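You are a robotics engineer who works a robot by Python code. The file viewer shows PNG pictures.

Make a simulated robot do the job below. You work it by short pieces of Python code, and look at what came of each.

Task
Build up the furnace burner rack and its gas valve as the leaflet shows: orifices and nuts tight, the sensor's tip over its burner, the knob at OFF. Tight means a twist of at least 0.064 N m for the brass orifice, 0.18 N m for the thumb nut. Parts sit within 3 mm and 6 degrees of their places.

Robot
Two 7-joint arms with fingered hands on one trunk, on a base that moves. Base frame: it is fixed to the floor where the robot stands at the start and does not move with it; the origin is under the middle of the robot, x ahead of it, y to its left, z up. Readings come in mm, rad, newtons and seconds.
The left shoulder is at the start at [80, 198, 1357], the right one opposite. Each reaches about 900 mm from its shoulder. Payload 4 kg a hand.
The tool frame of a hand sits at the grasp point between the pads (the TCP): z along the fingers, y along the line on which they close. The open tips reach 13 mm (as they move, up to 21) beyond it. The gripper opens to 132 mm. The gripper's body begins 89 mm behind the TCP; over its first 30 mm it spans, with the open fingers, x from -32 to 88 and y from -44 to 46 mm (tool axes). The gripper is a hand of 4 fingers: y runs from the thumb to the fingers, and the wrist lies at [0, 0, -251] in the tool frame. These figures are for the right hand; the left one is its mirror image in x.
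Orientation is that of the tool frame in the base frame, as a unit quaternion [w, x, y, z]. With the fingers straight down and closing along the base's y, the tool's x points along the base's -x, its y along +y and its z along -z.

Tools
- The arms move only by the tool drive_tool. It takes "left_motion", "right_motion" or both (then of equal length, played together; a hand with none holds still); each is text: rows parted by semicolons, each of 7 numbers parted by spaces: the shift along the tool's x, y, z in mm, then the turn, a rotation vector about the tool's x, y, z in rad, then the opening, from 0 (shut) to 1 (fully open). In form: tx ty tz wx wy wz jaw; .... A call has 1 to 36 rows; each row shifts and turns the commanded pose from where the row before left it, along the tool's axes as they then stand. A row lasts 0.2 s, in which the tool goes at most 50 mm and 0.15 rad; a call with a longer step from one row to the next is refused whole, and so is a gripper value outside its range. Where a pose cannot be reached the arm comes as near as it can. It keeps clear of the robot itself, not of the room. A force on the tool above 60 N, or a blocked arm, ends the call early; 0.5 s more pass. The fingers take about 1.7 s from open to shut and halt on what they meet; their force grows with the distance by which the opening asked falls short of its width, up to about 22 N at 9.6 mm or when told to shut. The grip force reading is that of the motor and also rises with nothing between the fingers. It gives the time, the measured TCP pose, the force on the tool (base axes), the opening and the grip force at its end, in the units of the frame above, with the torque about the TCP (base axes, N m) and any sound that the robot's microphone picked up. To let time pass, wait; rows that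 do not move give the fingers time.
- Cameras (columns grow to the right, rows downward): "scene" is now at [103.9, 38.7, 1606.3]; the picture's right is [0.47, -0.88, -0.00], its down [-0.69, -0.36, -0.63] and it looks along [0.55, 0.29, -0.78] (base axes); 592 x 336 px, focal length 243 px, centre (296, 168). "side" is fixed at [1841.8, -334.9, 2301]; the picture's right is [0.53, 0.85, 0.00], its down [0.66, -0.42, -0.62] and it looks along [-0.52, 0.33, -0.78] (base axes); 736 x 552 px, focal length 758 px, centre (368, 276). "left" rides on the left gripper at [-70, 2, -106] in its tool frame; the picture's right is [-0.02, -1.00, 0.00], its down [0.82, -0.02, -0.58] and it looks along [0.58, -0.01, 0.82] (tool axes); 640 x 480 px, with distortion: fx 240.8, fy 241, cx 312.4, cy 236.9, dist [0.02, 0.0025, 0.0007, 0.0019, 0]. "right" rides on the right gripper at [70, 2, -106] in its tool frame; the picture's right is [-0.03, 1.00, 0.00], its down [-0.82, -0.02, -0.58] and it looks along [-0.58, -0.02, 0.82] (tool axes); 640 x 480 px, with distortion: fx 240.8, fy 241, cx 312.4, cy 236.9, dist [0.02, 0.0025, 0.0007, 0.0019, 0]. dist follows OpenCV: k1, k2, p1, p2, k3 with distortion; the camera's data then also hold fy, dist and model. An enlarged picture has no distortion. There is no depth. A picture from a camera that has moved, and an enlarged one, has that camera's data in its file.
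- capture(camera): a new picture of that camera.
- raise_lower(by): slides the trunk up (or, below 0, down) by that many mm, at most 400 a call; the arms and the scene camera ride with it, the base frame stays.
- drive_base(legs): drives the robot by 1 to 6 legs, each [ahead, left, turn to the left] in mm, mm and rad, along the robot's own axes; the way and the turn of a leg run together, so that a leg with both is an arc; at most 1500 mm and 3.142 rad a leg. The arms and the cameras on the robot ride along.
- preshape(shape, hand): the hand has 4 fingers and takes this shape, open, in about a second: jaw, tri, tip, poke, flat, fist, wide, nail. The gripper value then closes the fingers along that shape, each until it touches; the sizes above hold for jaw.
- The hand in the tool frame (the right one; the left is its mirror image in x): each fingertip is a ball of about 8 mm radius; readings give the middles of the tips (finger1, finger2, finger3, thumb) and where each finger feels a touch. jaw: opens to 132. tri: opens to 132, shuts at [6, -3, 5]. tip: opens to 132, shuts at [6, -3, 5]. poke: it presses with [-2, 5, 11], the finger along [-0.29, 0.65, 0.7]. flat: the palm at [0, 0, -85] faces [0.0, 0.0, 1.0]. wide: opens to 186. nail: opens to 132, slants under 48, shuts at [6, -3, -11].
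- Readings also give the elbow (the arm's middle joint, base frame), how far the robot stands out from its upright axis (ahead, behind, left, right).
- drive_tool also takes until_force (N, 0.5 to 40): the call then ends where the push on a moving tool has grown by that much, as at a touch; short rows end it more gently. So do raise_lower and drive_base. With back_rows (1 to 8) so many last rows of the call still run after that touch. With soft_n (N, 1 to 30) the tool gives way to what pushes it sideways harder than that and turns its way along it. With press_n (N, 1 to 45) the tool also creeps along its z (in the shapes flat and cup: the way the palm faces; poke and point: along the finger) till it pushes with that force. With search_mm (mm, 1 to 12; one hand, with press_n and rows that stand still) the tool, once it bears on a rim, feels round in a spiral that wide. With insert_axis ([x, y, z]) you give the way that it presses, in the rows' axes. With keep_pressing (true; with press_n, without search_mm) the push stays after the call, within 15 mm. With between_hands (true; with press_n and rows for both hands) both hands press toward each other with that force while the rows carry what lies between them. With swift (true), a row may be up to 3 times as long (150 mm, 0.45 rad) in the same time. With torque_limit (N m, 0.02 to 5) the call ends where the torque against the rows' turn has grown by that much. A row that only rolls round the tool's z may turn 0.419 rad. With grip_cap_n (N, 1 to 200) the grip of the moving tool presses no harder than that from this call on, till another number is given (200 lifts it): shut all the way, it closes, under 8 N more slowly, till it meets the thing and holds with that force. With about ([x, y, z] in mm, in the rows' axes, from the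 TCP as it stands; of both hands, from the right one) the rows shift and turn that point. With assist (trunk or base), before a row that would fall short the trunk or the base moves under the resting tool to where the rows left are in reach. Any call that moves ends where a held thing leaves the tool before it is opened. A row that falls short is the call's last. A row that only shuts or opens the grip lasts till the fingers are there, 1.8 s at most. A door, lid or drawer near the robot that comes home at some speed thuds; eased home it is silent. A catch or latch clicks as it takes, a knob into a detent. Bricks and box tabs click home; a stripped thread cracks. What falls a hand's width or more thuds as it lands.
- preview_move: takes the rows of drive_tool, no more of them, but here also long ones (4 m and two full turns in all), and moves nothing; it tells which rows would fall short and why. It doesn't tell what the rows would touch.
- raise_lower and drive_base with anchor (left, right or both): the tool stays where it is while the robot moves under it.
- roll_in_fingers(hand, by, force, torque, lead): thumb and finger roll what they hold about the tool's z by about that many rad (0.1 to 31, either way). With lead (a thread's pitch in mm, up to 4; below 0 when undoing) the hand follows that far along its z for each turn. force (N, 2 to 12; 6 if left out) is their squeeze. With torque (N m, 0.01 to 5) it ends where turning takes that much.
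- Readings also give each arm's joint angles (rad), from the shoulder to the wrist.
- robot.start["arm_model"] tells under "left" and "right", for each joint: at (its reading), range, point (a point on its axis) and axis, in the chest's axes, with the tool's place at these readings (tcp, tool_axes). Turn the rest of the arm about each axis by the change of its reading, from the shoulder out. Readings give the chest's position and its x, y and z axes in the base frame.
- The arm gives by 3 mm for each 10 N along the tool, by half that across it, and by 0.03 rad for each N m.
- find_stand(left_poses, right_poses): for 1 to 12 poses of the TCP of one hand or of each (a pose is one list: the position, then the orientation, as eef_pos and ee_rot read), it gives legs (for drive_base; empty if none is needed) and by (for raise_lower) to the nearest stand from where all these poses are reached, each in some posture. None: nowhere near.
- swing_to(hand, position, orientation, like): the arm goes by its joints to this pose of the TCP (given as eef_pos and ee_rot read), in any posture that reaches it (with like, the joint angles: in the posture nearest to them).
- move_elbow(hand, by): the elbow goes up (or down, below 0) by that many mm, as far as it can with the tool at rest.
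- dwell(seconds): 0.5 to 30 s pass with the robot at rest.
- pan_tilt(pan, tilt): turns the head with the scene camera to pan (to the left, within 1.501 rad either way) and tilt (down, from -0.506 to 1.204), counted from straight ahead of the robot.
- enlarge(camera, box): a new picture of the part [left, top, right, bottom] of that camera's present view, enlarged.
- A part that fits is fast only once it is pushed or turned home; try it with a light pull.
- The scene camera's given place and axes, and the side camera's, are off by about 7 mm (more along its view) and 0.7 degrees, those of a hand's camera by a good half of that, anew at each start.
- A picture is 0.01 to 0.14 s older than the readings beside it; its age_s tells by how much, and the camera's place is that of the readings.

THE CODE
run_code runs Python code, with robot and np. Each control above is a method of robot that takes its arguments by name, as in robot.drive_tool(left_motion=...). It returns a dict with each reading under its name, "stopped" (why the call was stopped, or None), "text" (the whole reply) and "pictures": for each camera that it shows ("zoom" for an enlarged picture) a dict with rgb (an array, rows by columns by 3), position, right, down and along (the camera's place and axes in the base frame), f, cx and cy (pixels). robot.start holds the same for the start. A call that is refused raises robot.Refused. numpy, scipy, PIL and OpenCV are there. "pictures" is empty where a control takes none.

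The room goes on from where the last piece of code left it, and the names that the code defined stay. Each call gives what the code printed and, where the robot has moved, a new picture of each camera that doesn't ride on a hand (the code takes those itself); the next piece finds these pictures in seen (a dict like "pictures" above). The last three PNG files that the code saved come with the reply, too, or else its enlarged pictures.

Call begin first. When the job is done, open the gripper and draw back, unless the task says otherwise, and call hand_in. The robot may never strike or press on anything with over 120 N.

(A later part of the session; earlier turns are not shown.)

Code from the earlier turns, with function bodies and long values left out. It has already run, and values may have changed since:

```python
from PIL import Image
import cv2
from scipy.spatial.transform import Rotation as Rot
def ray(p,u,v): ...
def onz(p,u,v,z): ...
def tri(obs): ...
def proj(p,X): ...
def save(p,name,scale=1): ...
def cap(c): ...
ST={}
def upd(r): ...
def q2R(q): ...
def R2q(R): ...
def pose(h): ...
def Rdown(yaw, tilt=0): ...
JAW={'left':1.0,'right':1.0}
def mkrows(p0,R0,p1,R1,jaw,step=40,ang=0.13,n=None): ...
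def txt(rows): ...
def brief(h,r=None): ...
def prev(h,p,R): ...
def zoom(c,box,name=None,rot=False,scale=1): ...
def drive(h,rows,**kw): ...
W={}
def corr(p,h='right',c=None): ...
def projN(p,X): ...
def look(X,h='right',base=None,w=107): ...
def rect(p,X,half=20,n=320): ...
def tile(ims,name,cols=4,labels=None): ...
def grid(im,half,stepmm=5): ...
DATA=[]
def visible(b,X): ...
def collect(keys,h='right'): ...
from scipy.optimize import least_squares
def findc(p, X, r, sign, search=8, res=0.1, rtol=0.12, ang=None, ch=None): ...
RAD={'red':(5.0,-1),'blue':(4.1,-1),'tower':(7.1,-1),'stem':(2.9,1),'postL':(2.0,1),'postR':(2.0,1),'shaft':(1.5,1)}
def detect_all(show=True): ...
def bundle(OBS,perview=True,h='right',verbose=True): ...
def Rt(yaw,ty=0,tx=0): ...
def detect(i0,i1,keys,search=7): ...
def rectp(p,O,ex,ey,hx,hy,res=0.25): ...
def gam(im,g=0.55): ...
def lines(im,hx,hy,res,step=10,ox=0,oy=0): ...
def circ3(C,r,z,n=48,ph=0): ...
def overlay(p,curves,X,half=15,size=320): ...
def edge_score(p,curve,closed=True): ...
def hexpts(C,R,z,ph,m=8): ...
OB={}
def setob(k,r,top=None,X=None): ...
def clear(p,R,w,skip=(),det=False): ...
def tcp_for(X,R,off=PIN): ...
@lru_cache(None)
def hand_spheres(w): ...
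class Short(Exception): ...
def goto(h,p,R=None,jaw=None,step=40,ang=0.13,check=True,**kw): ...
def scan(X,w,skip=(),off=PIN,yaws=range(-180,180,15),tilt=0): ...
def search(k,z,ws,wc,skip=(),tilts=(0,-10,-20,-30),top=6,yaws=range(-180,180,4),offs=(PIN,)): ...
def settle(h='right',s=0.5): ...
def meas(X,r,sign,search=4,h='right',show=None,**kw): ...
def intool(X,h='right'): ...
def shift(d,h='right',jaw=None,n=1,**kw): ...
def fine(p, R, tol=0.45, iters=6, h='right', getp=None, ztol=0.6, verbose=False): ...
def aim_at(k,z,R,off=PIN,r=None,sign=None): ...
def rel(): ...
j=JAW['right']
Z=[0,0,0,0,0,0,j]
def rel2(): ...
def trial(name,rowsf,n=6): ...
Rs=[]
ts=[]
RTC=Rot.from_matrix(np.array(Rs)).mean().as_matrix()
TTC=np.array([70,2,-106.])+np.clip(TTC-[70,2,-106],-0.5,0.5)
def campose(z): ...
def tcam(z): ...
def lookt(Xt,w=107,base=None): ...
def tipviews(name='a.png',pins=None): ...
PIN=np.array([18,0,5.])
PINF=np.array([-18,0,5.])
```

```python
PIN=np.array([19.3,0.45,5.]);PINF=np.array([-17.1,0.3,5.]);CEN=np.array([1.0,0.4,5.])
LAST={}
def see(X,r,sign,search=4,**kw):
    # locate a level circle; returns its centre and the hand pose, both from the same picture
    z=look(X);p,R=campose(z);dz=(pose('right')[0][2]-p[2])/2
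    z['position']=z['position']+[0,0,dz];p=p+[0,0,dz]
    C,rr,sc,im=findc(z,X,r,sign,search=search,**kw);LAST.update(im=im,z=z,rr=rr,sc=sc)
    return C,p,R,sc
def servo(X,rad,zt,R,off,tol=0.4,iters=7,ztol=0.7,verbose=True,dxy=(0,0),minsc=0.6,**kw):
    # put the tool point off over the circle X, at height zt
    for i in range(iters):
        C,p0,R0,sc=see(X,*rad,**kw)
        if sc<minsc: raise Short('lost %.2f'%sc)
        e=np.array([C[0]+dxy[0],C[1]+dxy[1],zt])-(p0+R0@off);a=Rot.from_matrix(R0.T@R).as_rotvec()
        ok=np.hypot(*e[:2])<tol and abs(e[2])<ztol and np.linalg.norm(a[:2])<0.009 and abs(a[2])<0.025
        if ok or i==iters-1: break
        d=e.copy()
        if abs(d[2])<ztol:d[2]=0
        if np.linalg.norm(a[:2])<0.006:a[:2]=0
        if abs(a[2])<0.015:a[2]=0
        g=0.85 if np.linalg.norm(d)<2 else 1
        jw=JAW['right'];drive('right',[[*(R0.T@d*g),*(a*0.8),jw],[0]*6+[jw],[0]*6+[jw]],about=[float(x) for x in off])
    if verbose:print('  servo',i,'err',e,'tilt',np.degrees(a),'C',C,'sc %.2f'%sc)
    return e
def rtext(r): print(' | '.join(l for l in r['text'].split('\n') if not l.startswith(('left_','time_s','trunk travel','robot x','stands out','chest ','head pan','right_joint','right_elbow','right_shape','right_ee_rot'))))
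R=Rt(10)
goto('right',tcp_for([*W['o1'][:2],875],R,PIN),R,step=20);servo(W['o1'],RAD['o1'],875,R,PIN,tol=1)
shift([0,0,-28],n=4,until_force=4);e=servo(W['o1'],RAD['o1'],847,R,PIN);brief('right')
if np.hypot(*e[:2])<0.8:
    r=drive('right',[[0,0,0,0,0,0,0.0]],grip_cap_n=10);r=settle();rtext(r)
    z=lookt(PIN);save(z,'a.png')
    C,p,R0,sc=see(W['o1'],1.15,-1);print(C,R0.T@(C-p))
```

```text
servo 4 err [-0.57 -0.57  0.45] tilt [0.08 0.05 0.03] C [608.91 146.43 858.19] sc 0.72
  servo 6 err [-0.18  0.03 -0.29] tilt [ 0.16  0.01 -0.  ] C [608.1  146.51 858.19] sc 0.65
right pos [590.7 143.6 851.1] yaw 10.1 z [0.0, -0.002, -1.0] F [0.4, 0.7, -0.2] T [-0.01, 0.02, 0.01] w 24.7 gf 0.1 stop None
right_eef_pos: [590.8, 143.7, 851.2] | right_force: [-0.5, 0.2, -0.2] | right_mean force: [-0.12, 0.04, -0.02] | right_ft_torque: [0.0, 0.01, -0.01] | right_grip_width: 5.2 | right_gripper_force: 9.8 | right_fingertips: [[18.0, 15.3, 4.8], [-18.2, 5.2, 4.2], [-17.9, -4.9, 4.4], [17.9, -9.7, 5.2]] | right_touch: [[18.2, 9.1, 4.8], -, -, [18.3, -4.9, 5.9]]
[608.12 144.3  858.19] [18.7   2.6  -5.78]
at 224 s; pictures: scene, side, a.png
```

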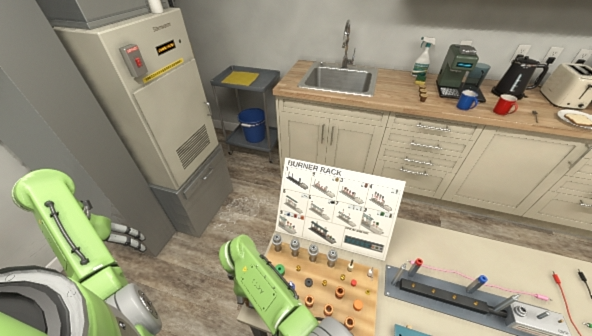

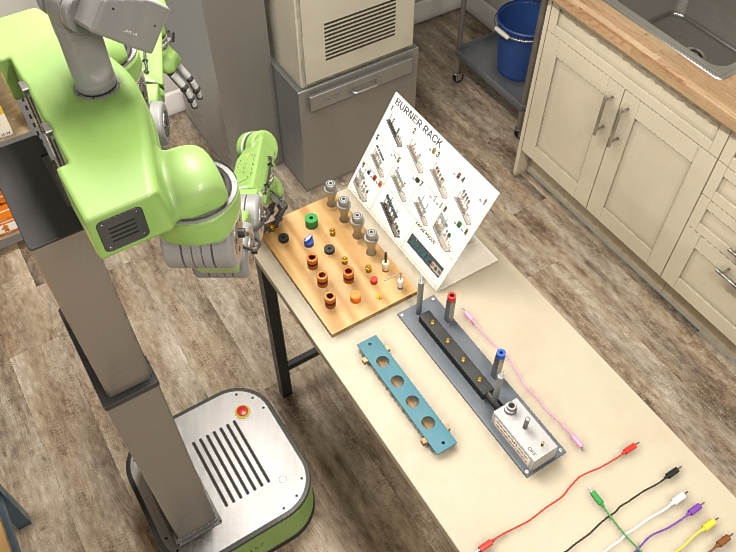

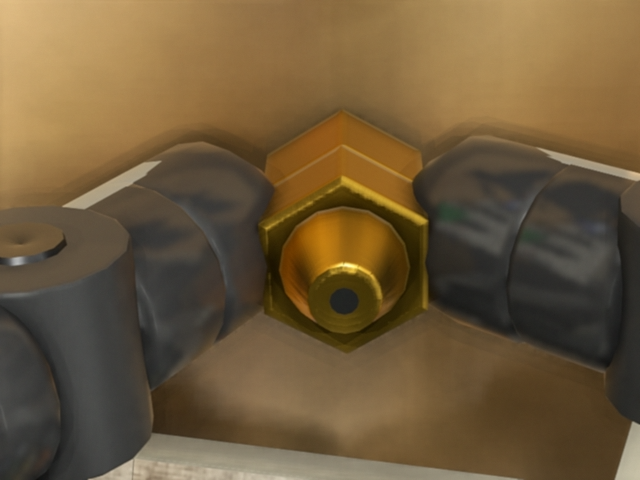

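```python
shift([0,0,32],n=4);shift([0,0,80],n=3);r=settle();rtext(r)
def toolpic(Xt,w=107):
    z=tcam(lookt(Xt,w))
    # flip to a frame with z up, so that level-circle tools apply: (x,-y,-z)
    F=np.array([1,-1,-1.]);q=dict(z)
    for k in('position','right','down','along'):q[k]=z[k]*F
    return q
FL=np.array([1,-1,-1.])
def held_orifice(g=None,name='a.png'):
    g=np.array([18.7,2.6,-6.]) if g is None else g
    q=toolpic(g+[0,0,10])
    C,rr,sc,im=findc(q,g*FL,1.15,-1,search=3,ch=(1,0.5,-1.0))
    dot=C*FL
    def curves(x):
        Rr=Rot.from_rotvec([x[0],x[1],0]).as_matrix()
        top=hexpts([0,0],8.0,-6.5,x[2])@Rr.T+C;return top,circ3([0,0],8.05,-22.2,6,x[2])@Rr.T+C,Rr
    ims=[overlay(q,curves([0,0,0])[:2],C-[0,0,11],14,640)]
    tile(ims,name,1);print('dot',dot,'r %.2f sc %.2f'%(rr,sc));return dot
dot=held_orifice()
```

```text
right_eef_pos: [591.0, 144.6, 963.9] | right_force: [0.0, 0.1, -0.7] | right_mean force: [-0.31, 0.29, -0.58] | right_ft_torque: [0.01, 0.02, -0.04] | right_grip_width: 5.1 | right_gripper_force: 10.8 | right_fingertips: [[18.0, 13.7, 5.3], [-18.2, 5.2, 4.2], [-17.9, -4.9, 4.4], [17.9, -9.7, 5.2]] | right_touch: [[18.4, 8.7, 4.8], -, -, [18.4, -5.6, 4.3]]
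dot [18.82  2.45 -6.  ] r 1.15 sc 0.90
at 227 s; pictures: scene, side, a.png
```

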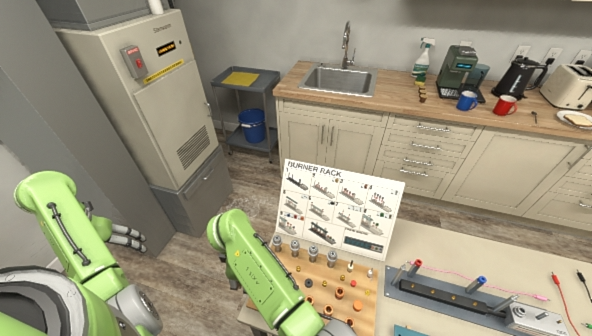

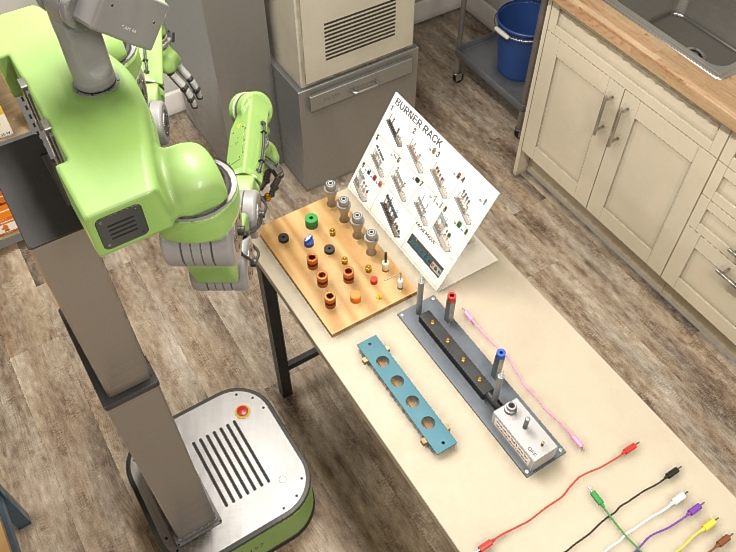

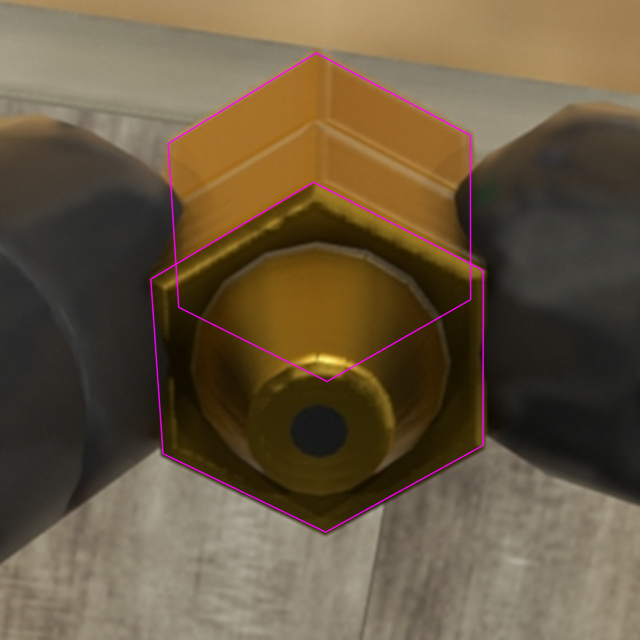

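```python
def locate(keys,minsc=0.7,show=False,search=3,zr=None):
    b=corr(cap('right'));obs=[];ims=[]
    for k in keys:
        u,v=projN(b,W[k])[0]
        if not(15<u<625 and 15<v<350): continue
        z=look(W[k],base=b);C,rr,sc,im=findc(z,W[k],*RAD[k],search=search,rtol=0.06);ims.append(im)
        if sc>minsc: obs.append((k,z,projN(z,C)[0],sc))
    if show and ims: tile(ims,'loc.png',4)
    if not obs: raise Short('no landmark')
    p,R=campose(b);pe,Re=pose('right');pm=(p+pe)/2;rm=Rot.from_matrix(Re@R.T).as_rotvec()/2
    def res(x):
        dR=Rot.from_rotvec(x[3:]*1e-3).as_matrix();out=[]
        for k,z,uv,sc in obs:
            q=dict(z);pz,_=campose(z);q['position']=p+x[:3]+dR@(z['position']-pz)
            for a in('right','down','along'):q[a]=dR@z[a]
            out+=list((projN(q,W[k])[0]-uv)/z['f']*np.linalg.norm(W[k]-q['position'])/0.07)
        return np.r_[out,(x[:3]-(pm-p))/0.5,(x[3:]-rm*1e3)/1.3]
    f=least_squares(res,np.zeros(6),loss='soft_l1',f_scale=3);x=f.x
    LAST['loc']=([o[0] for o in obs],round(float(np.sqrt(np.mean(res(x)[:2*len(obs)]**2))*0.07),3),x)
    return p+x[:3],Rot.from_rotvec(x[3:]*1e-3).as_matrix()@R
def servom(T,R,off,keys,tol=0.3,iters=8,ztol=0.7,verbose=True,**kw):
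    # put the tool point off at the map point T
    for i in range(iters):
        p0,R0=locate(keys,**kw)
        e=np.array(T)-(p0+R0@off);a=Rot.from_matrix(R0.T@R).as_rotvec()
        ok=np.hypot(*e[:2])<tol and abs(e[2])<ztol and np.linalg.norm(a[:2])<0.009 and abs(a[2])<0.025
        if ok or i==iters-1: break
        d=e.copy()
        if abs(d[2])<ztol:d[2]=0
        if np.linalg.norm(a[:2])<0.006:a[:2]=0
        if abs(a[2])<0.015:a[2]=0
        g=0.8 if np.linalg.norm(d)<2 else 1
        jw=JAW['right'];drive('right',[[*(R0.T@d*g),*(a*0.8),jw],[0]*6+[jw],[0]*6+[jw]],about=[float(x) for x in off])
    if verbose:print('  servom',i,'err',e,'tilt',np.degrees(a),LAST['loc'])
    return e
del OB['o1']
BOT=dot+[0,0,22.2]
R=Rt(60)
goto('right',[700,170,1010],Rt(30));goto('right',tcp_for([1195,322,1000],R,BOT),R)
goto('right',tcp_for([*W['s3'][:2],900],R,BOT),R,step=20);settle();brief('right');print(ST['right_joint angles'])
servom([*W['s3'][:2],900],R,BOT,['s1','s2','s3','s4','blue','red'],tol=0.8,show=True)
save(cap('right'),'a.png',1.5)
dot=held_orifice(dot,'b.png')
```

```text
right pos [1182.4  307.2  917.5] yaw 59.6 z [0.001, 0.003, -1.0] F [0.2, 0.0, 0.1] T [-0.01, -0.04, 0.02] w 5.1 gf 9.6 stop None
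[0.307, -0.012, 1.037, 0.599, 2.492, 1.979, -1.993]
  servom 1 err [-0.03  0.71 -0.29] tilt [-0.09 -0.2  -0.38] (['s4', 'red'], 0.007, array([-1.52,  0.43, -0.07,  0.41,  1.53, -0.6 ]))
dot [19.03  2.19 -6.  ] r 1.20 sc 0.86
at 236 s; pictures: scene, side, loc.png, a.png, b.png
```

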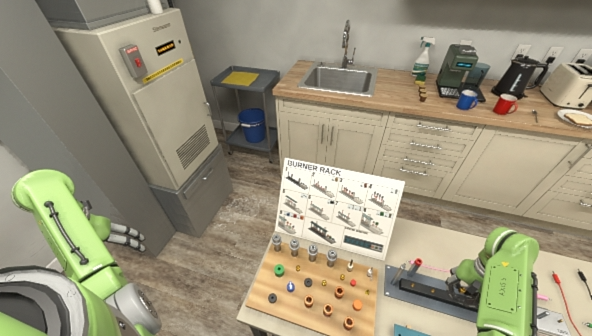

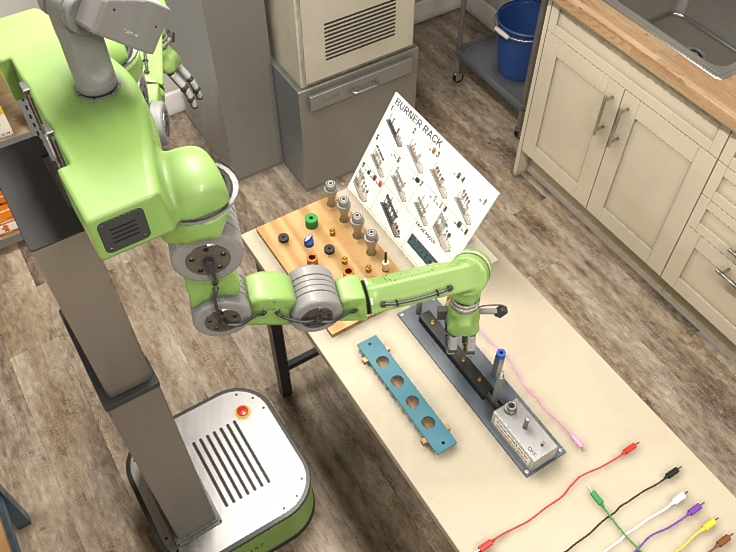

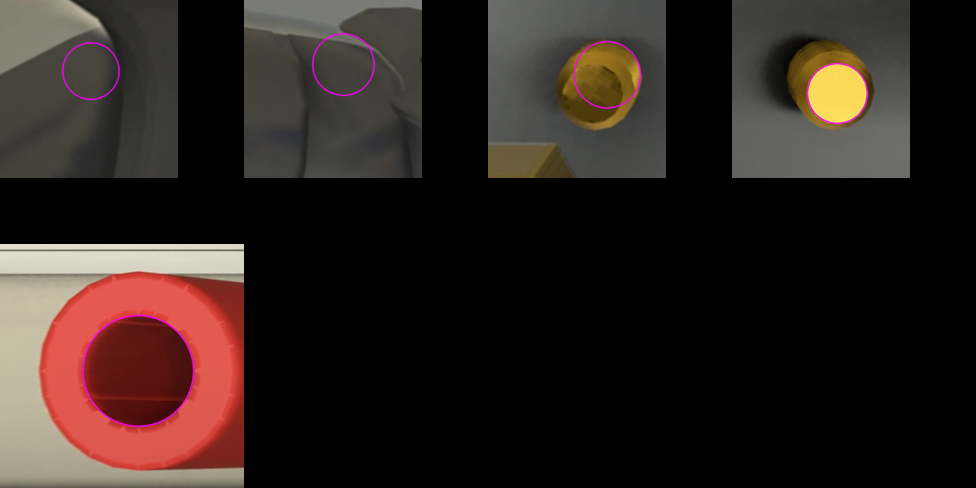

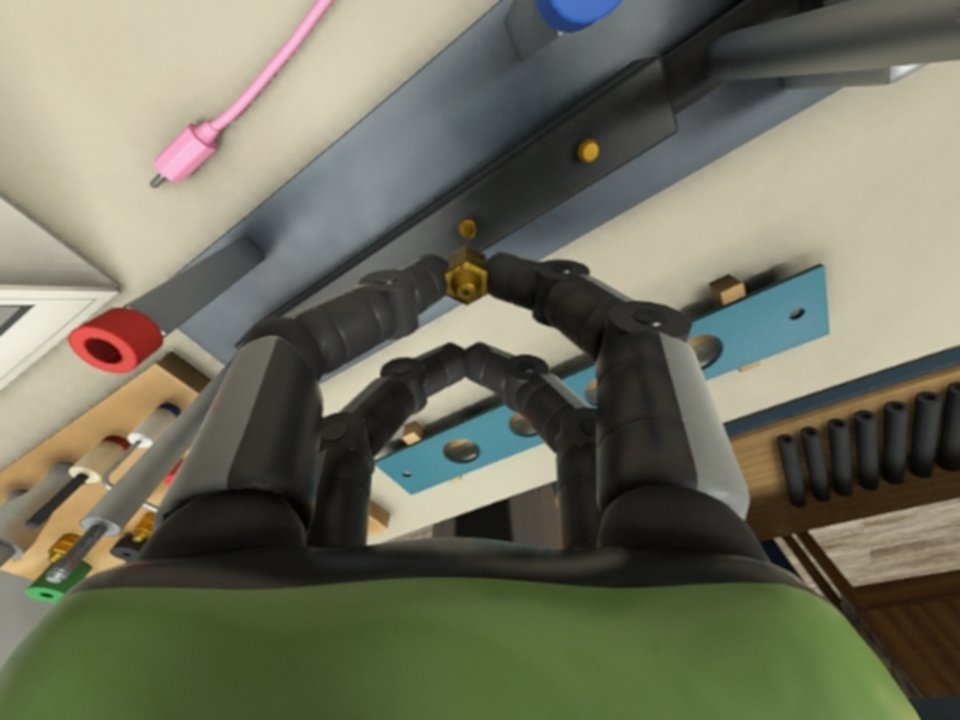

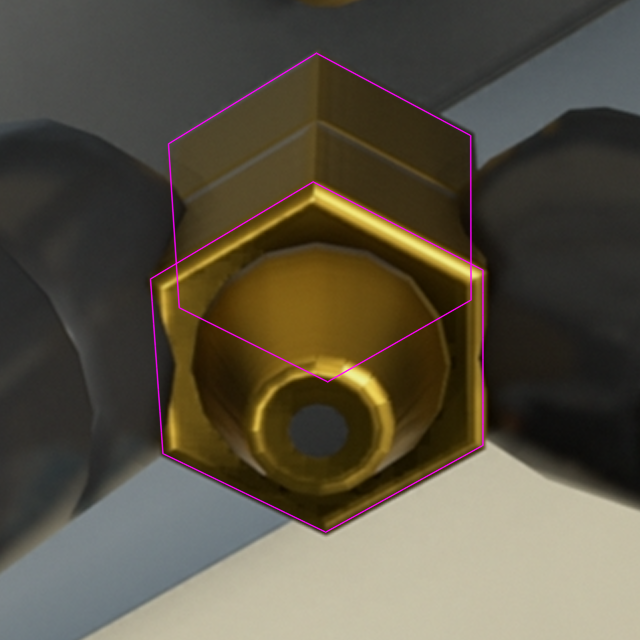

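```python
BOT=dot+[0,0,22.2];R=Rt(60)
shift([0,0,-38.5],n=4,until_force=3);print(ST['stopped'])
dot=held_orifice(dot,'b.png');BOT=dot+[0,0,22.2]
e=servom([*W['s3'][:2],861],R,BOT,['s2','s4','blue','red'],tol=0.3,show=True)
def botpos(keys):
    p,R=locate(keys);return p+R@BOT
for i in range(3):
    r=shift([0,0,-2],n=2,until_force=2);r2=settle();print(r['stopped'],r2['right_mean force'],botpos(['s2','s4','blue','red']))
    if r['stopped']:break
dot=held_orifice(dot,'b.png')
```

```text
None
dot [19.03  2.19 -6.  ] r 1.21 sc 0.89
  servom 6 err [-0.22  0.13 -0.18] tilt [-0.02 -0.19 -0.4 ] (['s4'], 0.004, array([ 0.32,  0.  , -0.18, -0.37,  0.41, -0.52]))
None [-0.08, 0.28, -0.01] [1195.29  321.56  859.27]
None [0.24, -0.36, -0.17] [1195.08  322.44  856.98]
None [0.6, -0.05, 0.92] [1194.99  322.12  855.53]
dot [19.05  2.48 -6.  ] r 1.22 sc 0.87
at 246 s; pictures: scene, side, loc.png, b.png
```

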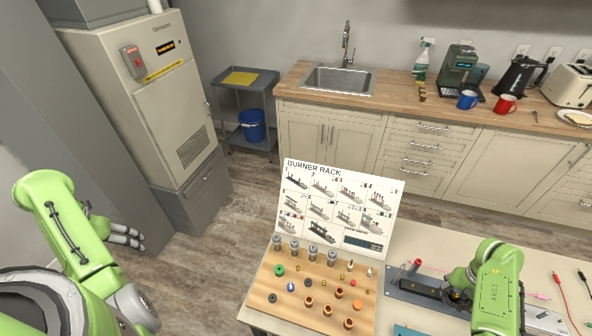

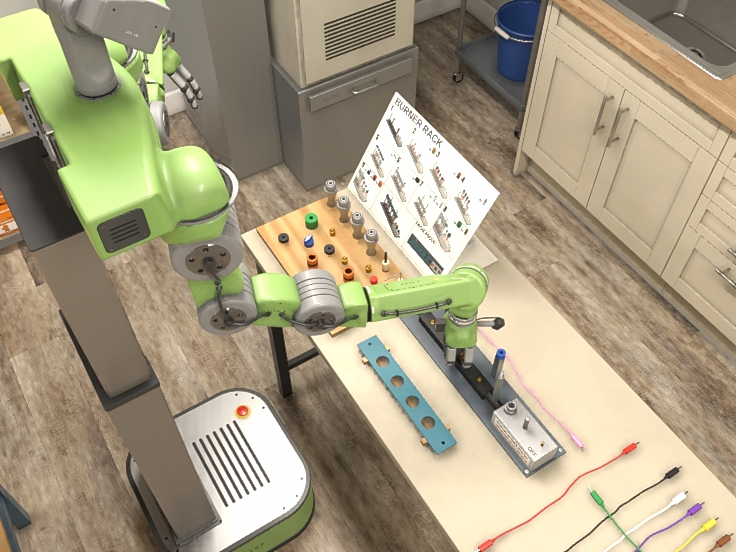

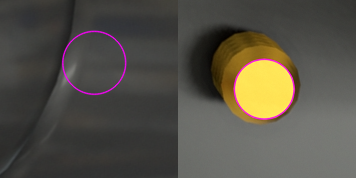

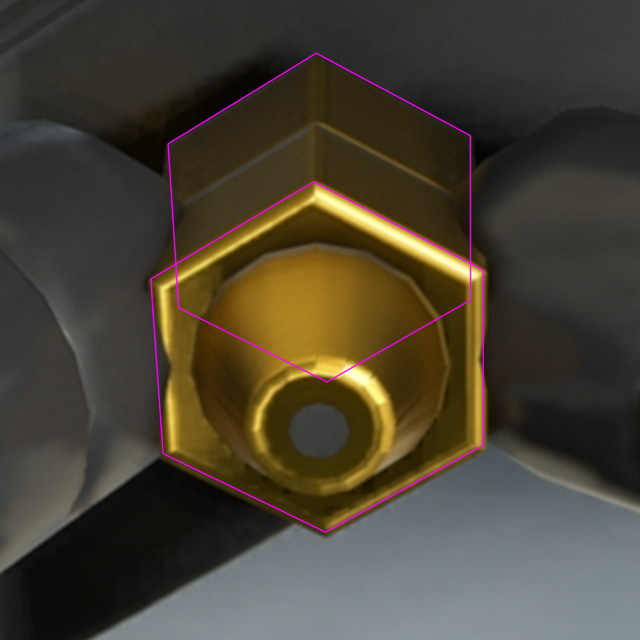

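```python
for i in range(4):
    r=shift([0,0,-1],n=1,until_force=3);r2=settle();print(r['stopped'],r2['right_mean force'],botpos(['s2','s4','blue','red']),r2['right_ft_torque'])
    if r['stopped'] or r2['right_mean force'][2]>2.5:break
rtext(r)
dot=held_orifice(dot,'b.png')
```

```text
None [1.04, -1.11, 2.48] [1194.98  322.15  855.16] [0.08, -0.03, -0.03]
None [0.99, -0.86, 3.51] [1194.98  322.2   855.08] [0.03, -0.03, -0.02]
right_eef_pos: [1184.6, 307.9, 871.1] | right_force: [1.4, -1.2, 3.5] | right_ft_torque: [0.06, -0.01, -0.09] | right_grip_width: 5.4 | right_gripper_force: 10.0 | right_fingertips: [[18.0, 13.7, 5.3], [-18.2, 5.2, 4.2], [-17.9, -4.9, 4.4], [17.9, -9.7, 5.2]] | right_touch: [[18.7, 8.9, 4.4], -, -, [17.6, -5.4, 5.3]] | right joints allow a turn about the tool's z of: [5.061, -1.047]
dot [18.83  2.56 -6.  ] r 1.23 sc 0.87
at 248 s; pictures: scene, side, b.png
```

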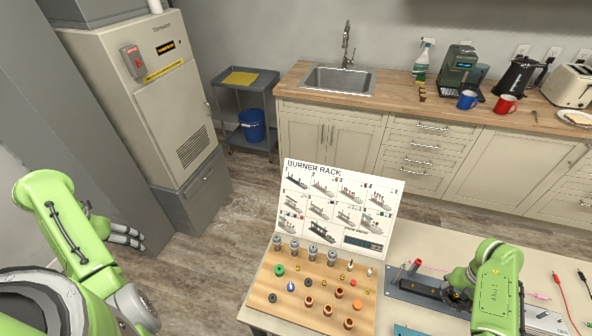

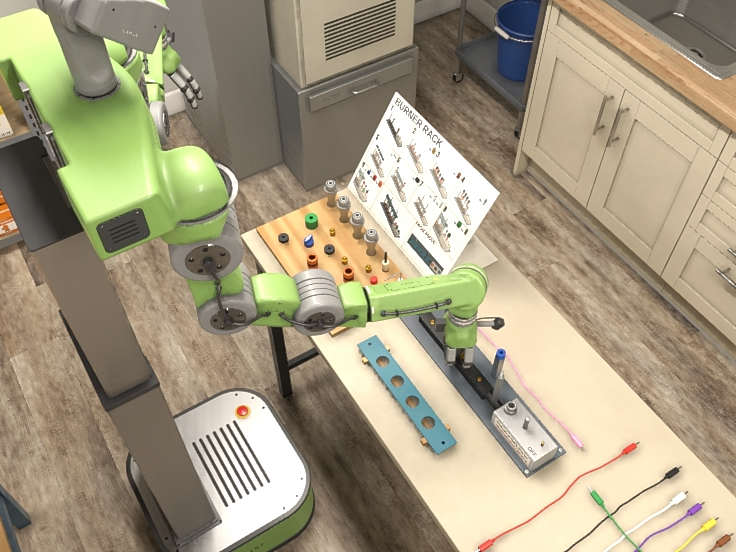

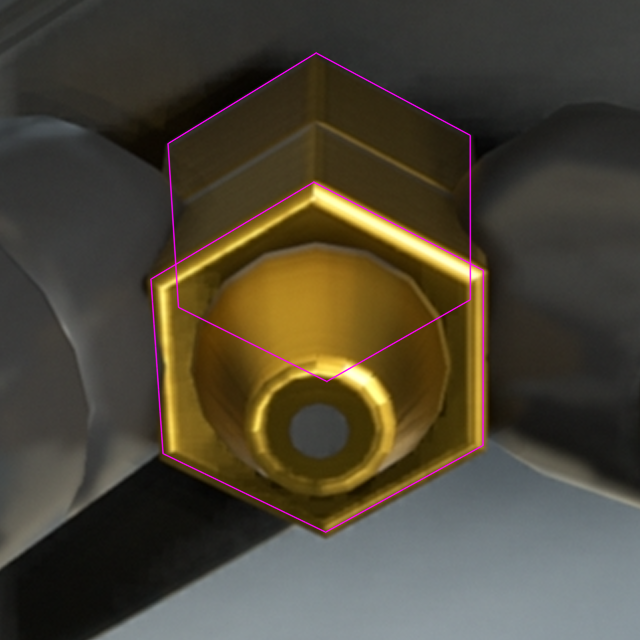

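```python
AB=[18.2,2.1,5.0]
def turn(a,n=None,lead=0,about=None,jaw=None,still=2,**kw):
    n=n or max(1,int(np.ceil(abs(a)/0.1)));jw=JAW['right'] if jaw is None else jaw
    return drive('right',[[0,0,lead*a/n/2/np.pi,0,0,a/n,jw]]*n+[[0]*6+[jw]]*still,about=list(map(float,AB if about is None else about)),**kw)
def tz(r,about=None):
    p,R=pose('right');d=R@np.array(AB if about is None else about)/1000
    return float((np.array(r['right_ft_torque'])-np.cross(d,r['right_force']))[2])
for i in range(4):
    r=turn(0.35,lead=1.25,torque_limit=0.15,still=3);print(r['stopped'],r.get('right_mean force'),'Tz %.3f'%tz(r),r['right_eef_pos'],r['right_grip_width'],r['right_touch'] if 'right_touch' in r else None,[l for l in r['text'].split('\n') if 'sound' in l or 'heard' in l])
    if r['stopped']:break
print(botpos(['s2','s4','blue','red']),LAST['loc']);brief('right')
dot=held_orifice(dot,'b.png')
```

```text
None [0.24, -1.33, 3.46] Tz 0.004 [1180.2, 312.0, 870.1] 5.4 [[18.0, 8.6, 4.8], None, None, [19.0, -4.5, 4.0]] []
None [-0.62, -1.06, 1.92] Tz 0.030 [1177.2, 318.1, 870.3] 5.4 [[17.6, 9.1, 5.0], None, None, [18.2, -5.4, 4.6]] []
None [-0.59, -2.1, 2.29] Tz 0.020 [1176.6, 325.2, 871.5] 4.4 [[17.7, 8.2, 5.2], None, None, [17.8, -5.2, 5.3]] []
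None [0.15, -1.02, 2.49] Tz -0.004 [1177.9, 330.0, 870.2] 4.3 [[18.9, 8.7, 5.0], None, None, [17.2, -5.1, 4.7]] []
[1195.44  321.57  855.1 ] (['s4'], 0.006, array([ 0.34,  0.64, -0.78,  0.46,  1.2 , -0.49]))
right pos [1177.9  330.   870.2] yaw -20.1 z [0.003, -0.005, -1.0] F [0.3, -0.5, 1.6] T [-0.01, -0.03, -0.01] w 4.3 gf 10.0 stop None
dot [18.78  2.23 -6.  ] r 1.16 sc 0.96
at 254 s; pictures: scene, side, b.png
```

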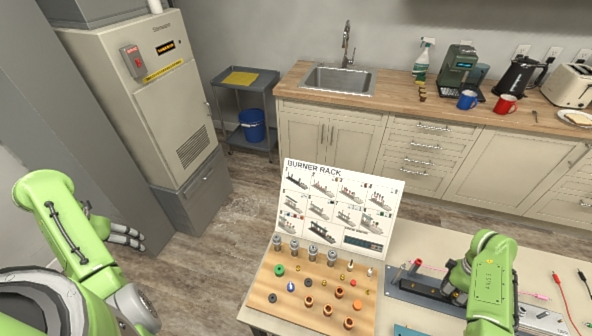

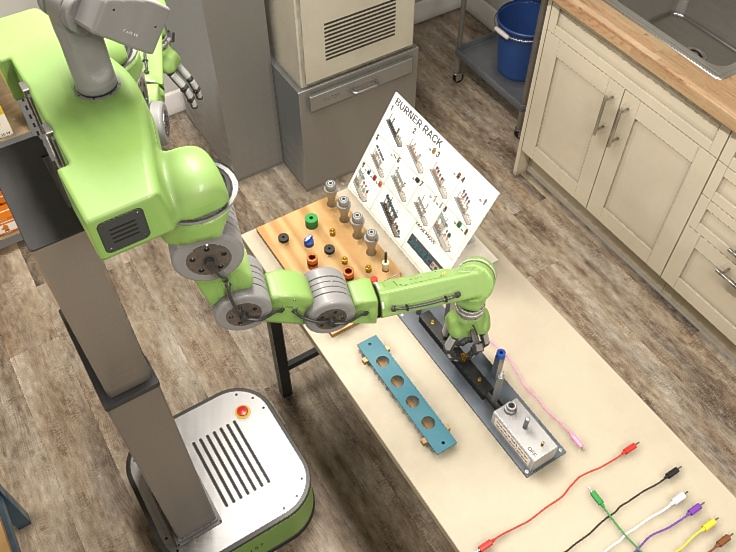

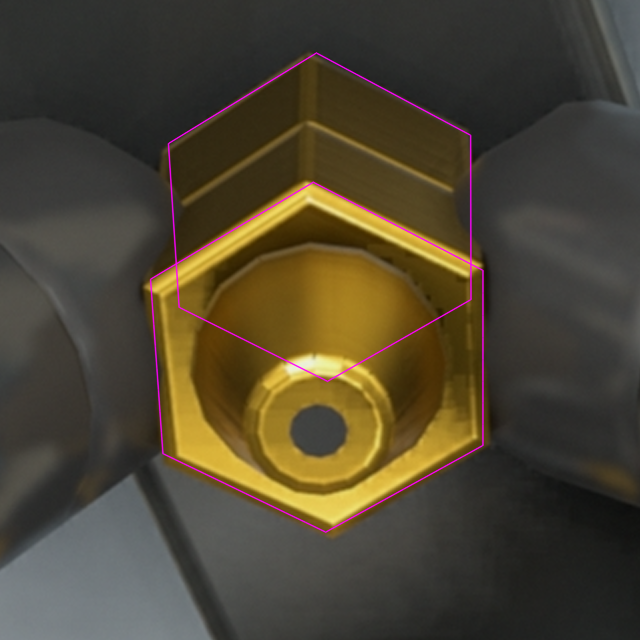

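```python
for i in range(4):
    r=shift([0,0,1.2],n=1,until_force=3);r2=settle();print(r['stopped'],r2['right_mean force'],botpos(['s2','s4','blue','red']))
    if r2['right_mean force'][2]<-1.5:break
```

```text
None [-0.23, -1.35, 1.79] [1195.45  321.58  855.11]
None [0.24, -0.68, -0.94] [1195.09  321.6   855.58]
None [-1.91, -1.11, -2.91] [1195.47  321.72  855.27]
at 258 s; pictures: scene, side, 885_zoom.png, 886_zoom.png, 887_zoom.png
```

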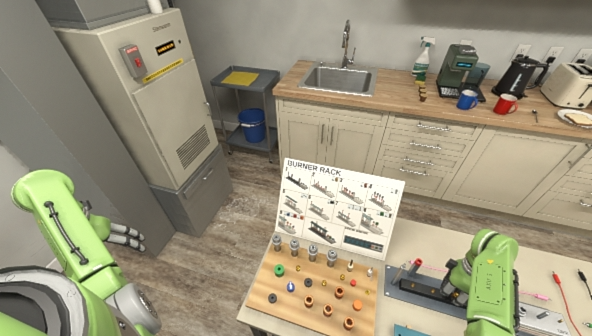

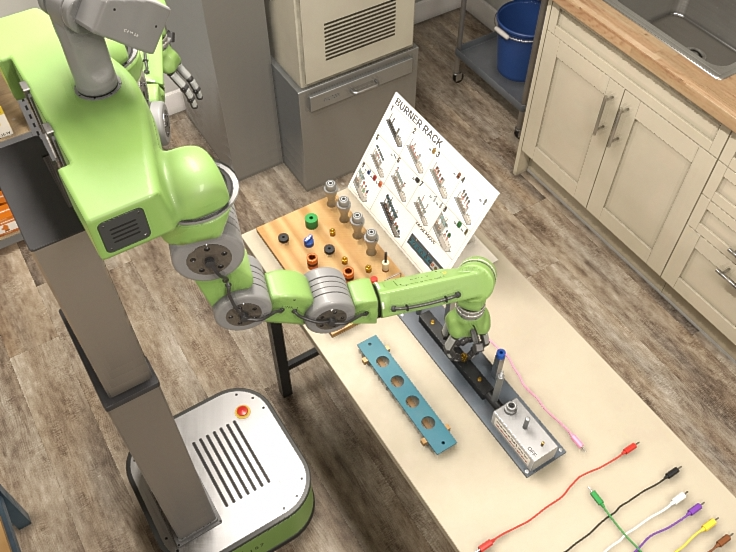

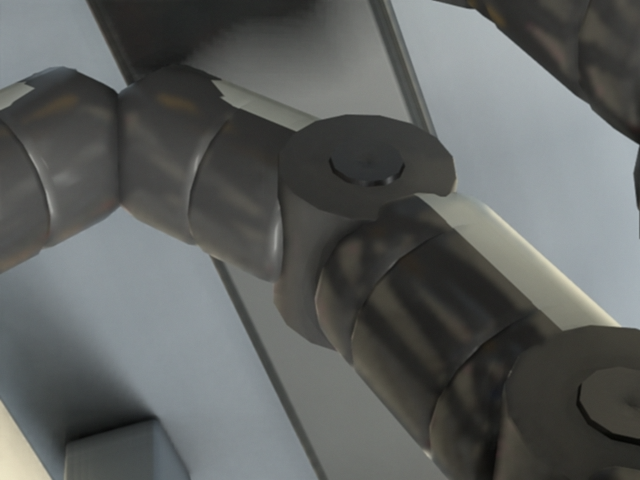

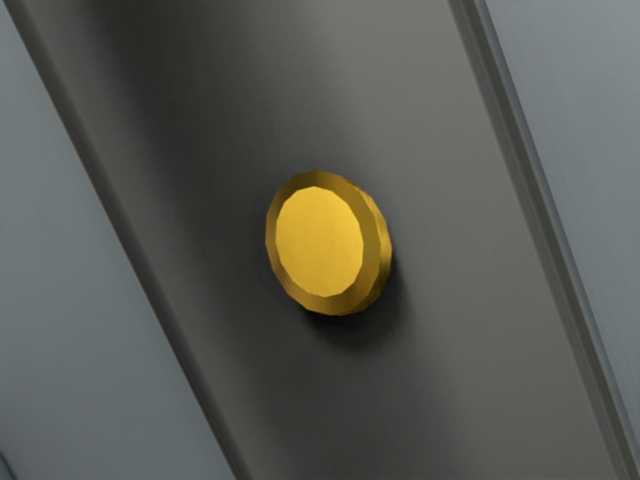

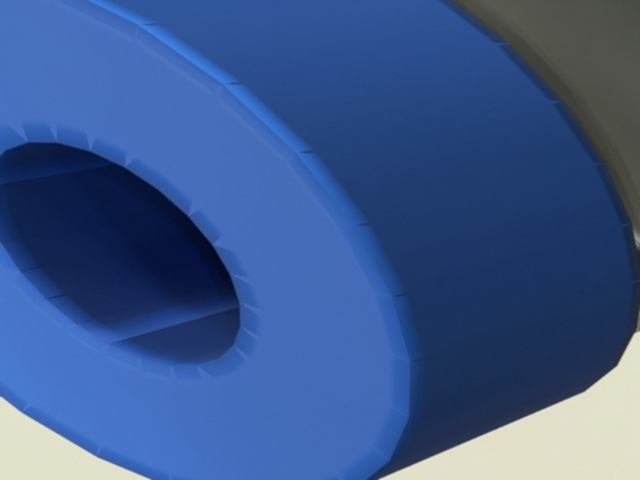

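```python
def tiny(): Image.new('RGB',(8,8)).save('z.png')
shift([0,0,-2],n=1)
drive('right',[[0,0,0,0,0,0,22/132]]);
turn(-np.pi/3,n=5,still=2);brief('right')
def hexpose(X,show=None):
    # X: approximate place of the orifice's top; returns centre, heading of a corner, hand pose
    C,p,R,sc=see(X,1.15,-1,search=3,ch=(1,0.5,-1.0));z=LAST['z']
    best=max((edge_score(z,hexpts(C,8.0,C[2]-6.5,ph)),ph) for ph in np.arange(0,60,1.))
    if show: tile([overlay(z,[circ3(C,8.0,C[2]-6.5,6,best[1]),circ3(C,8.05,C[2]-22.2,6,best[1])],C-[0,0,11],16,480)],show)
    return C,best[1],p,R,sc
C,ph,p,R,sc=hexpose(np.r_[W['s3'][:2],877.3]);print(C,ph,R.T@(C-p),sc)
r=upd(robot.roll_in_fingers(hand='right',by=0.5,force=6,lead=1.25));rtext(r);brief('right')
C,ph,p,R,sc=hexpose(np.r_[W['s3'][:2],877.3],'a.png');print(C,ph,R.T@(C-p),sc)
```

```text
Traceback (most recent call last):
  File "code47", line 5, in <module>
    turn(-np.pi/3,n=5,still=2);brief('right')
    ~~~~^^^^^^^^^^^^^^^^^^^^^^
  File "code45", line 5, in turn
    return drive('right',[[0,0,lead*a/n/2/np.pi,0,0,a/n,jw]]*n+[[0]*6+[jw]]*still,about=list(map(float,AB if about is None else about)),**kw)
  File "code12", line 4, in drive
    r=upd(robot.drive_tool(**{h+'_motion':txt(rows)},**kw));JAW[h]=rows[-1][6]
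          ~~~~~~~~~~~~~~~~^^^^^^^^^^^^^^^^^^^^^^^^^^^^^^^^
Refused: row 1 steps farther than a row can; nothing moved
at 260 s; pictures: scene, side
```

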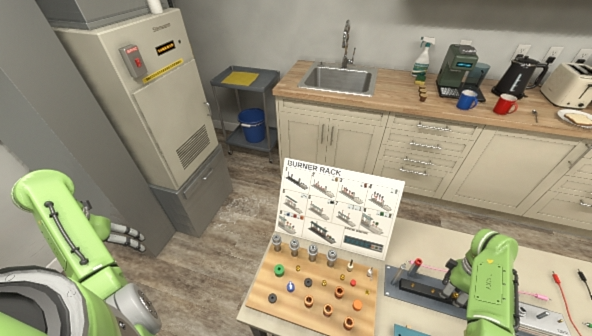

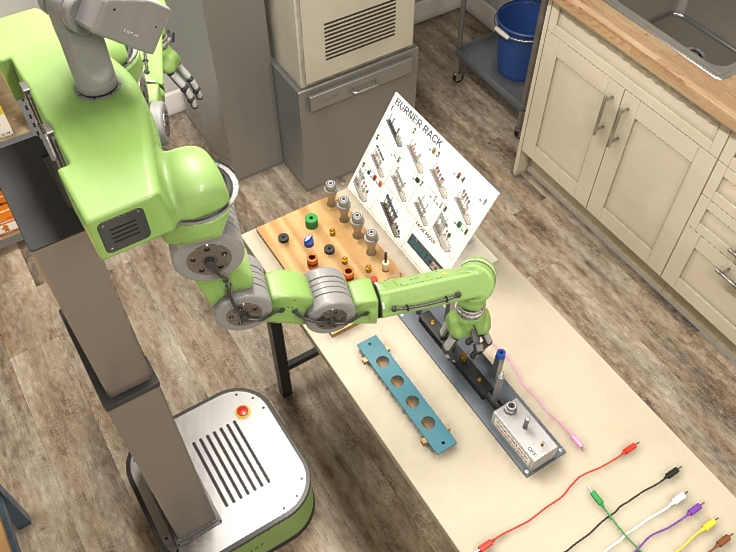

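```python
turn(-np.pi/3,n=8,still=2);brief('right')
def hexpose(X,show=None):
    C,p,R,sc=see(X,1.15,-1,search=3,ch=(1,0.5,-1.0));z=LAST['z']
    best=max((edge_score(z,hexpts(C,8.0,C[2]-6.5,ph)),ph) for ph in np.arange(0,60,1.))
    if show: tile([overlay(z,[circ3(C,8.0,C[2]-6.5,6,best[1]),circ3(C,8.05,C[2]-22.2,6,best[1])],C-[0,0,11],16,480)],show)
    return C,best[1],p,R,sc
C,ph,p,R,sc=hexpose(np.r_[W['s3'][:2],877.3],'b.png');print(C,ph,R.T@(C-p),sc)
r=upd(robot.roll_in_fingers(hand='right',by=0.5,force=6,lead=1.25));rtext(r);brief('right')
C,ph,p,R,sc=hexpose(np.r_[W['s3'][:2],877.3],'a.png');print(C,ph,R.T@(C-p),sc)
```

```text
right pos [1179.7  312.8  869.8] yaw 39.4 z [0.004, -0.001, -1.0] F [0.5, 0.9, -0.7] T [0.03, 0.01, -0.05] w 21.6 gf 0.0 stop None
[1195.69  321.14  877.3 ] 40.0 [19.02  2.5  -6.86] 0.93086666
right_eef_pos: [1179.0, 316.4, 869.8] | right_force: [-0.4, 0.9, -1.0] | right_mean force: [-1.11, 2.03, 0.23] | right_ft_torque: [0.01, 0.01, 0.03] | right_grip_width: 12.7 | right_gripper_force: 0.1 | right_fingertips: [[18.2, 13.1, 5.4], [-18.2, 7.8, 5.2], [-17.9, -10.1, 5.2], [18.7, -17.6, 6.1]] | right_touch: [-, -, -, [19.6, -10.9, 5.4]] | fingers rolled: 0.506 | strokes: 1
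right pos [1179.   316.4  869.8] yaw 10.9 z [-0.004, -0.004, -1.0] F [-0.4, 0.9, -1.0] T [0.01, 0.01, 0.03] w 12.7 gf 0.1 stop None
[1196.39  321.69  877.3 ] 11.0 [17.91 -3.64 -7.15] 0.95924366
at 268 s; pictures: scene, side, b.png, a.png
```

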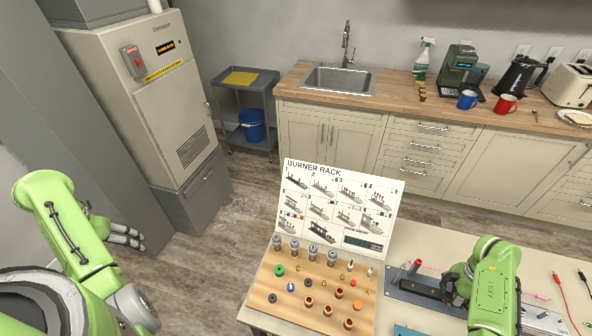

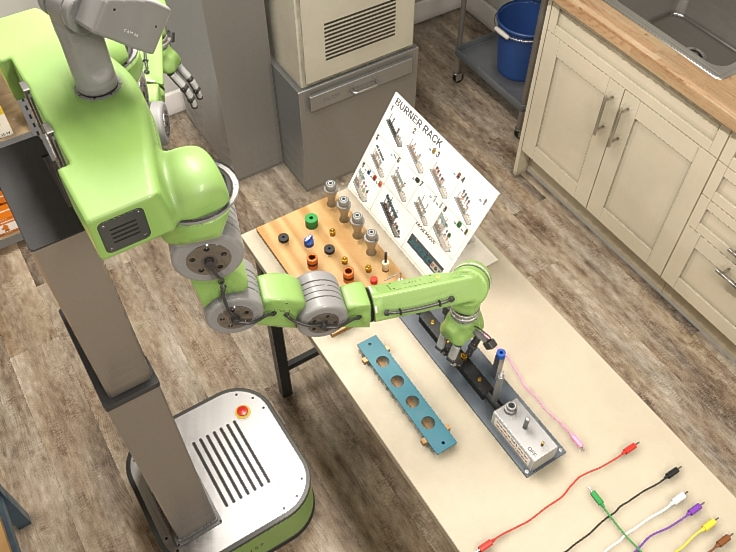

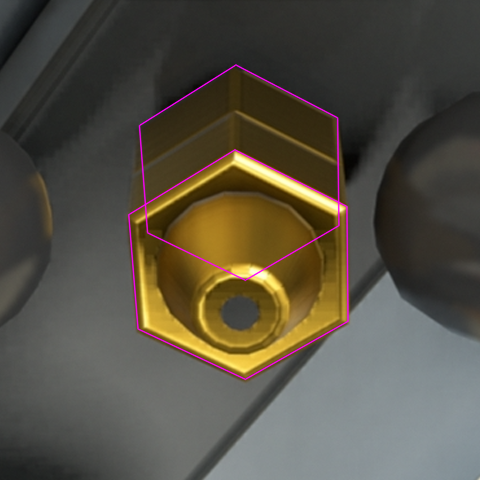

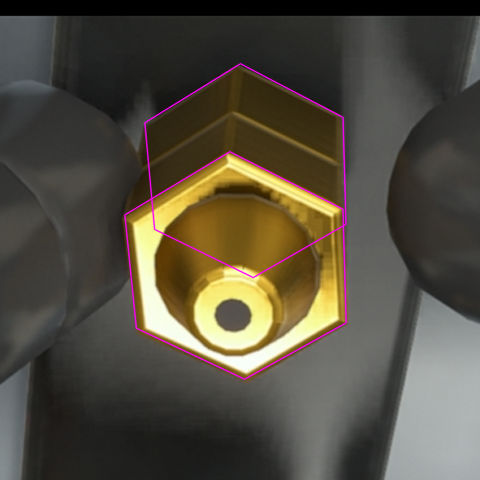

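```python
def yawnow():
    R=pose('right')[1];return float(np.degrees(np.arctan2(R[1,0],R[0,0])))
def snd(r): return [l for l in r['text'].split('\n') if not l.startswith(('left','right','time_s','trunk travel','robot x','stands out','chest ','head pan','stopped'))]
def wrench(n=6,about=None):
    T=[];F=[]
    for i in range(n):
        r=settle();F.append(r['right_mean force']);T.append(r['right_ft_torque'])
    p,R=pose('right');d=R@np.array(AB if about is None else about)/1000;F=np.mean(F,0)
    return F,float((np.mean(T,0)-np.cross(d,F))[2])
OCH=dict(ch=(1,0.5,-1.0),search=3)
GO=np.array([19.0,1.8,5.0]);AB=[18.2,1.7,5.0]
def jaw(w,**kw): return drive('right',[[0,0,0,0,0,0,w/132]],**kw)
def stroke(X,y0,y1,ztip,cap=10,lim=0.07,lead=1.25,off=None,tol=0.6):
    off=GO if off is None else off
    d=np.radians(yawnow()-y0)
    d=(d+np.pi)%(2*np.pi)-np.pi
    if abs(d)>0.02: turn(d,n=int(np.ceil(abs(d)/0.14)))
    servo(X,RAD['o1'],ztip,Rt(y0),off,tol=tol,verbose=False,ztol=1.0,**OCH)
    C,ph,p,R,sc=hexpose(X);zz=(R.T@(C-p))
    jaw(0,grip_cap_n=cap)
    r=turn(np.radians(y0-y1),lead=lead,torque_limit=lim,still=3)
    print('stroke hex %.0f'%ph,'intool',zz,'-> yaw %.1f'%yawnow(),r['stopped'],r.get('right_mean force'),'Tz %.3f'%tz(r),snd(r))
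    return r
jaw(22);X=np.r_[W['s3'][:2],877.0];TOT=80+29
shift(pose('right')[1]@[-1,-5.4,0])
r=stroke(X,11,-20,864);TOT+=31
for i in range(3):
    if r['stopped']:break
    jaw(22);X[2]=877.5-TOT/360*1.25
    r=stroke(X,100,-20,X[2]-12.5);TOT+=100-yawnow()
print(TOT);held_orifice(np.array([19,2,-7.5]),'b.png')
```

```text
stroke hex 11 intool [19.11  2.28 -7.85] -> yaw -20.1 None [0.4, 0.22, 0.07] Tz -0.006 []
stroke hex 41 intool [19.01  2.06 -6.96] -> yaw -20.0 None [-0.87, -0.5, 0.06] Tz 0.015 []
stroke hex 43 intool [19.32  1.8  -7.47] -> yaw -19.6 None [0.45, -0.78, 0.27] Tz 0.048 []
stroke hex 43 intool [18.77  2.   -7.46] -> yaw -20.0 None [-1.76, -0.31, -0.02] Tz 0.021 []
499.6561375307819
dot [18.42  1.98 -7.5 ] r 1.15 sc 0.97
at 309 s; pictures: scene, side, b.png
```

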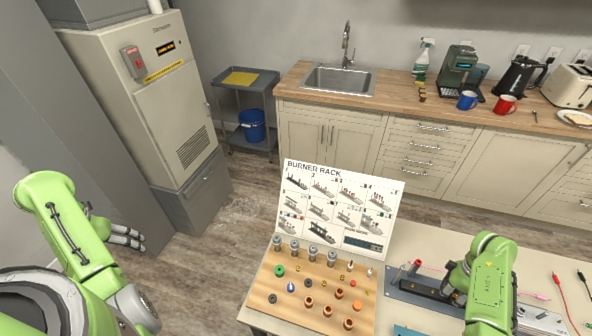

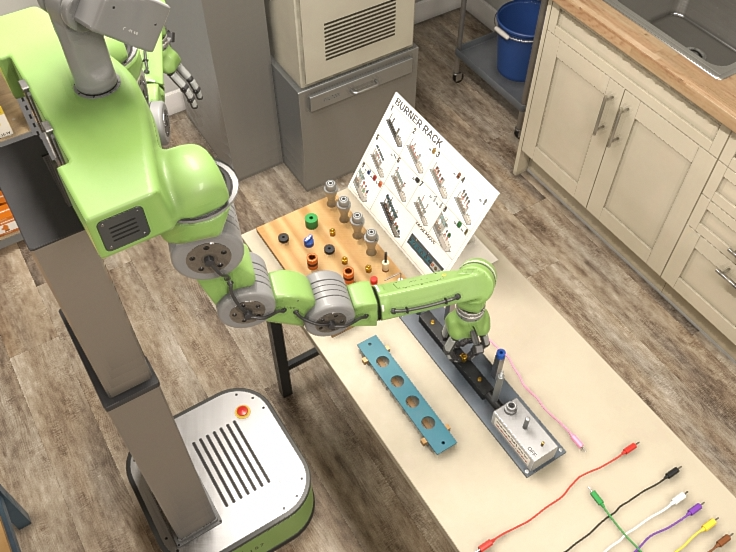

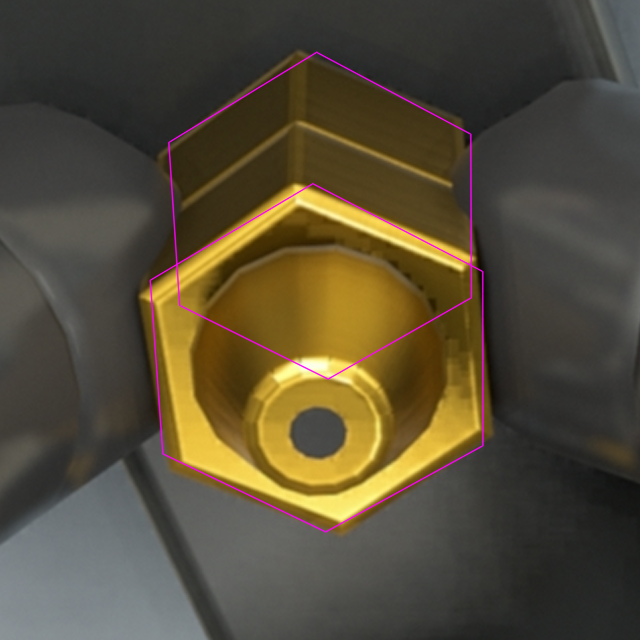

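```python
print(wrench(10))
jaw(22);print(wrench(10))
def orif_height(k,keys,zg):
    p,R=locate(keys);z=look(np.r_[W[k][:2],zg]);C,rr,sc,im=findc(z,np.r_[W[k][:2],zg],1.15,-1,**OCH)
    pz,Rz=campose(z);dR=R@Rz.T;o=p+dR@(z['position']-pz);d=dR@(C-z['position'])
    t=(W[k][:2]-o[:2])@d[:2]/(d[:2]@d[:2]);Q=o+t*d;return Q,LAST['loc'][:2]
print(orif_height('s3',['s2','s4'],875.5))
# manifold top from the stored oblique views of the studs
ims=[]
for i,k in[(7,'s2'),(7,'s3'),(9,'s3'),(0,'s1')]:
    p=corr(DATA[i][k]);C,rr,sc,im=findc(p,W[k],3.0,0,search=3);p['position']=p['position']+W[k]-C
    ims.append(overlay(p,[circ3(W[k],3,W[k][2]),circ3(W[k],4,850),circ3(W[k],4,852)],W[k]-[0,0,4],10))
tile(ims,'a.png',4)
```

```text
(array([-1.91, -0.45,  0.05]), 0.026406740687652724)
(array([ 0.03, -0.02, -0.01]), -0.003914367027543704)
(array([1195.34,  321.68,  875.58]), (['s2', 's4'], 0.009))
at 321 s; pictures: scene, side, a.png
```

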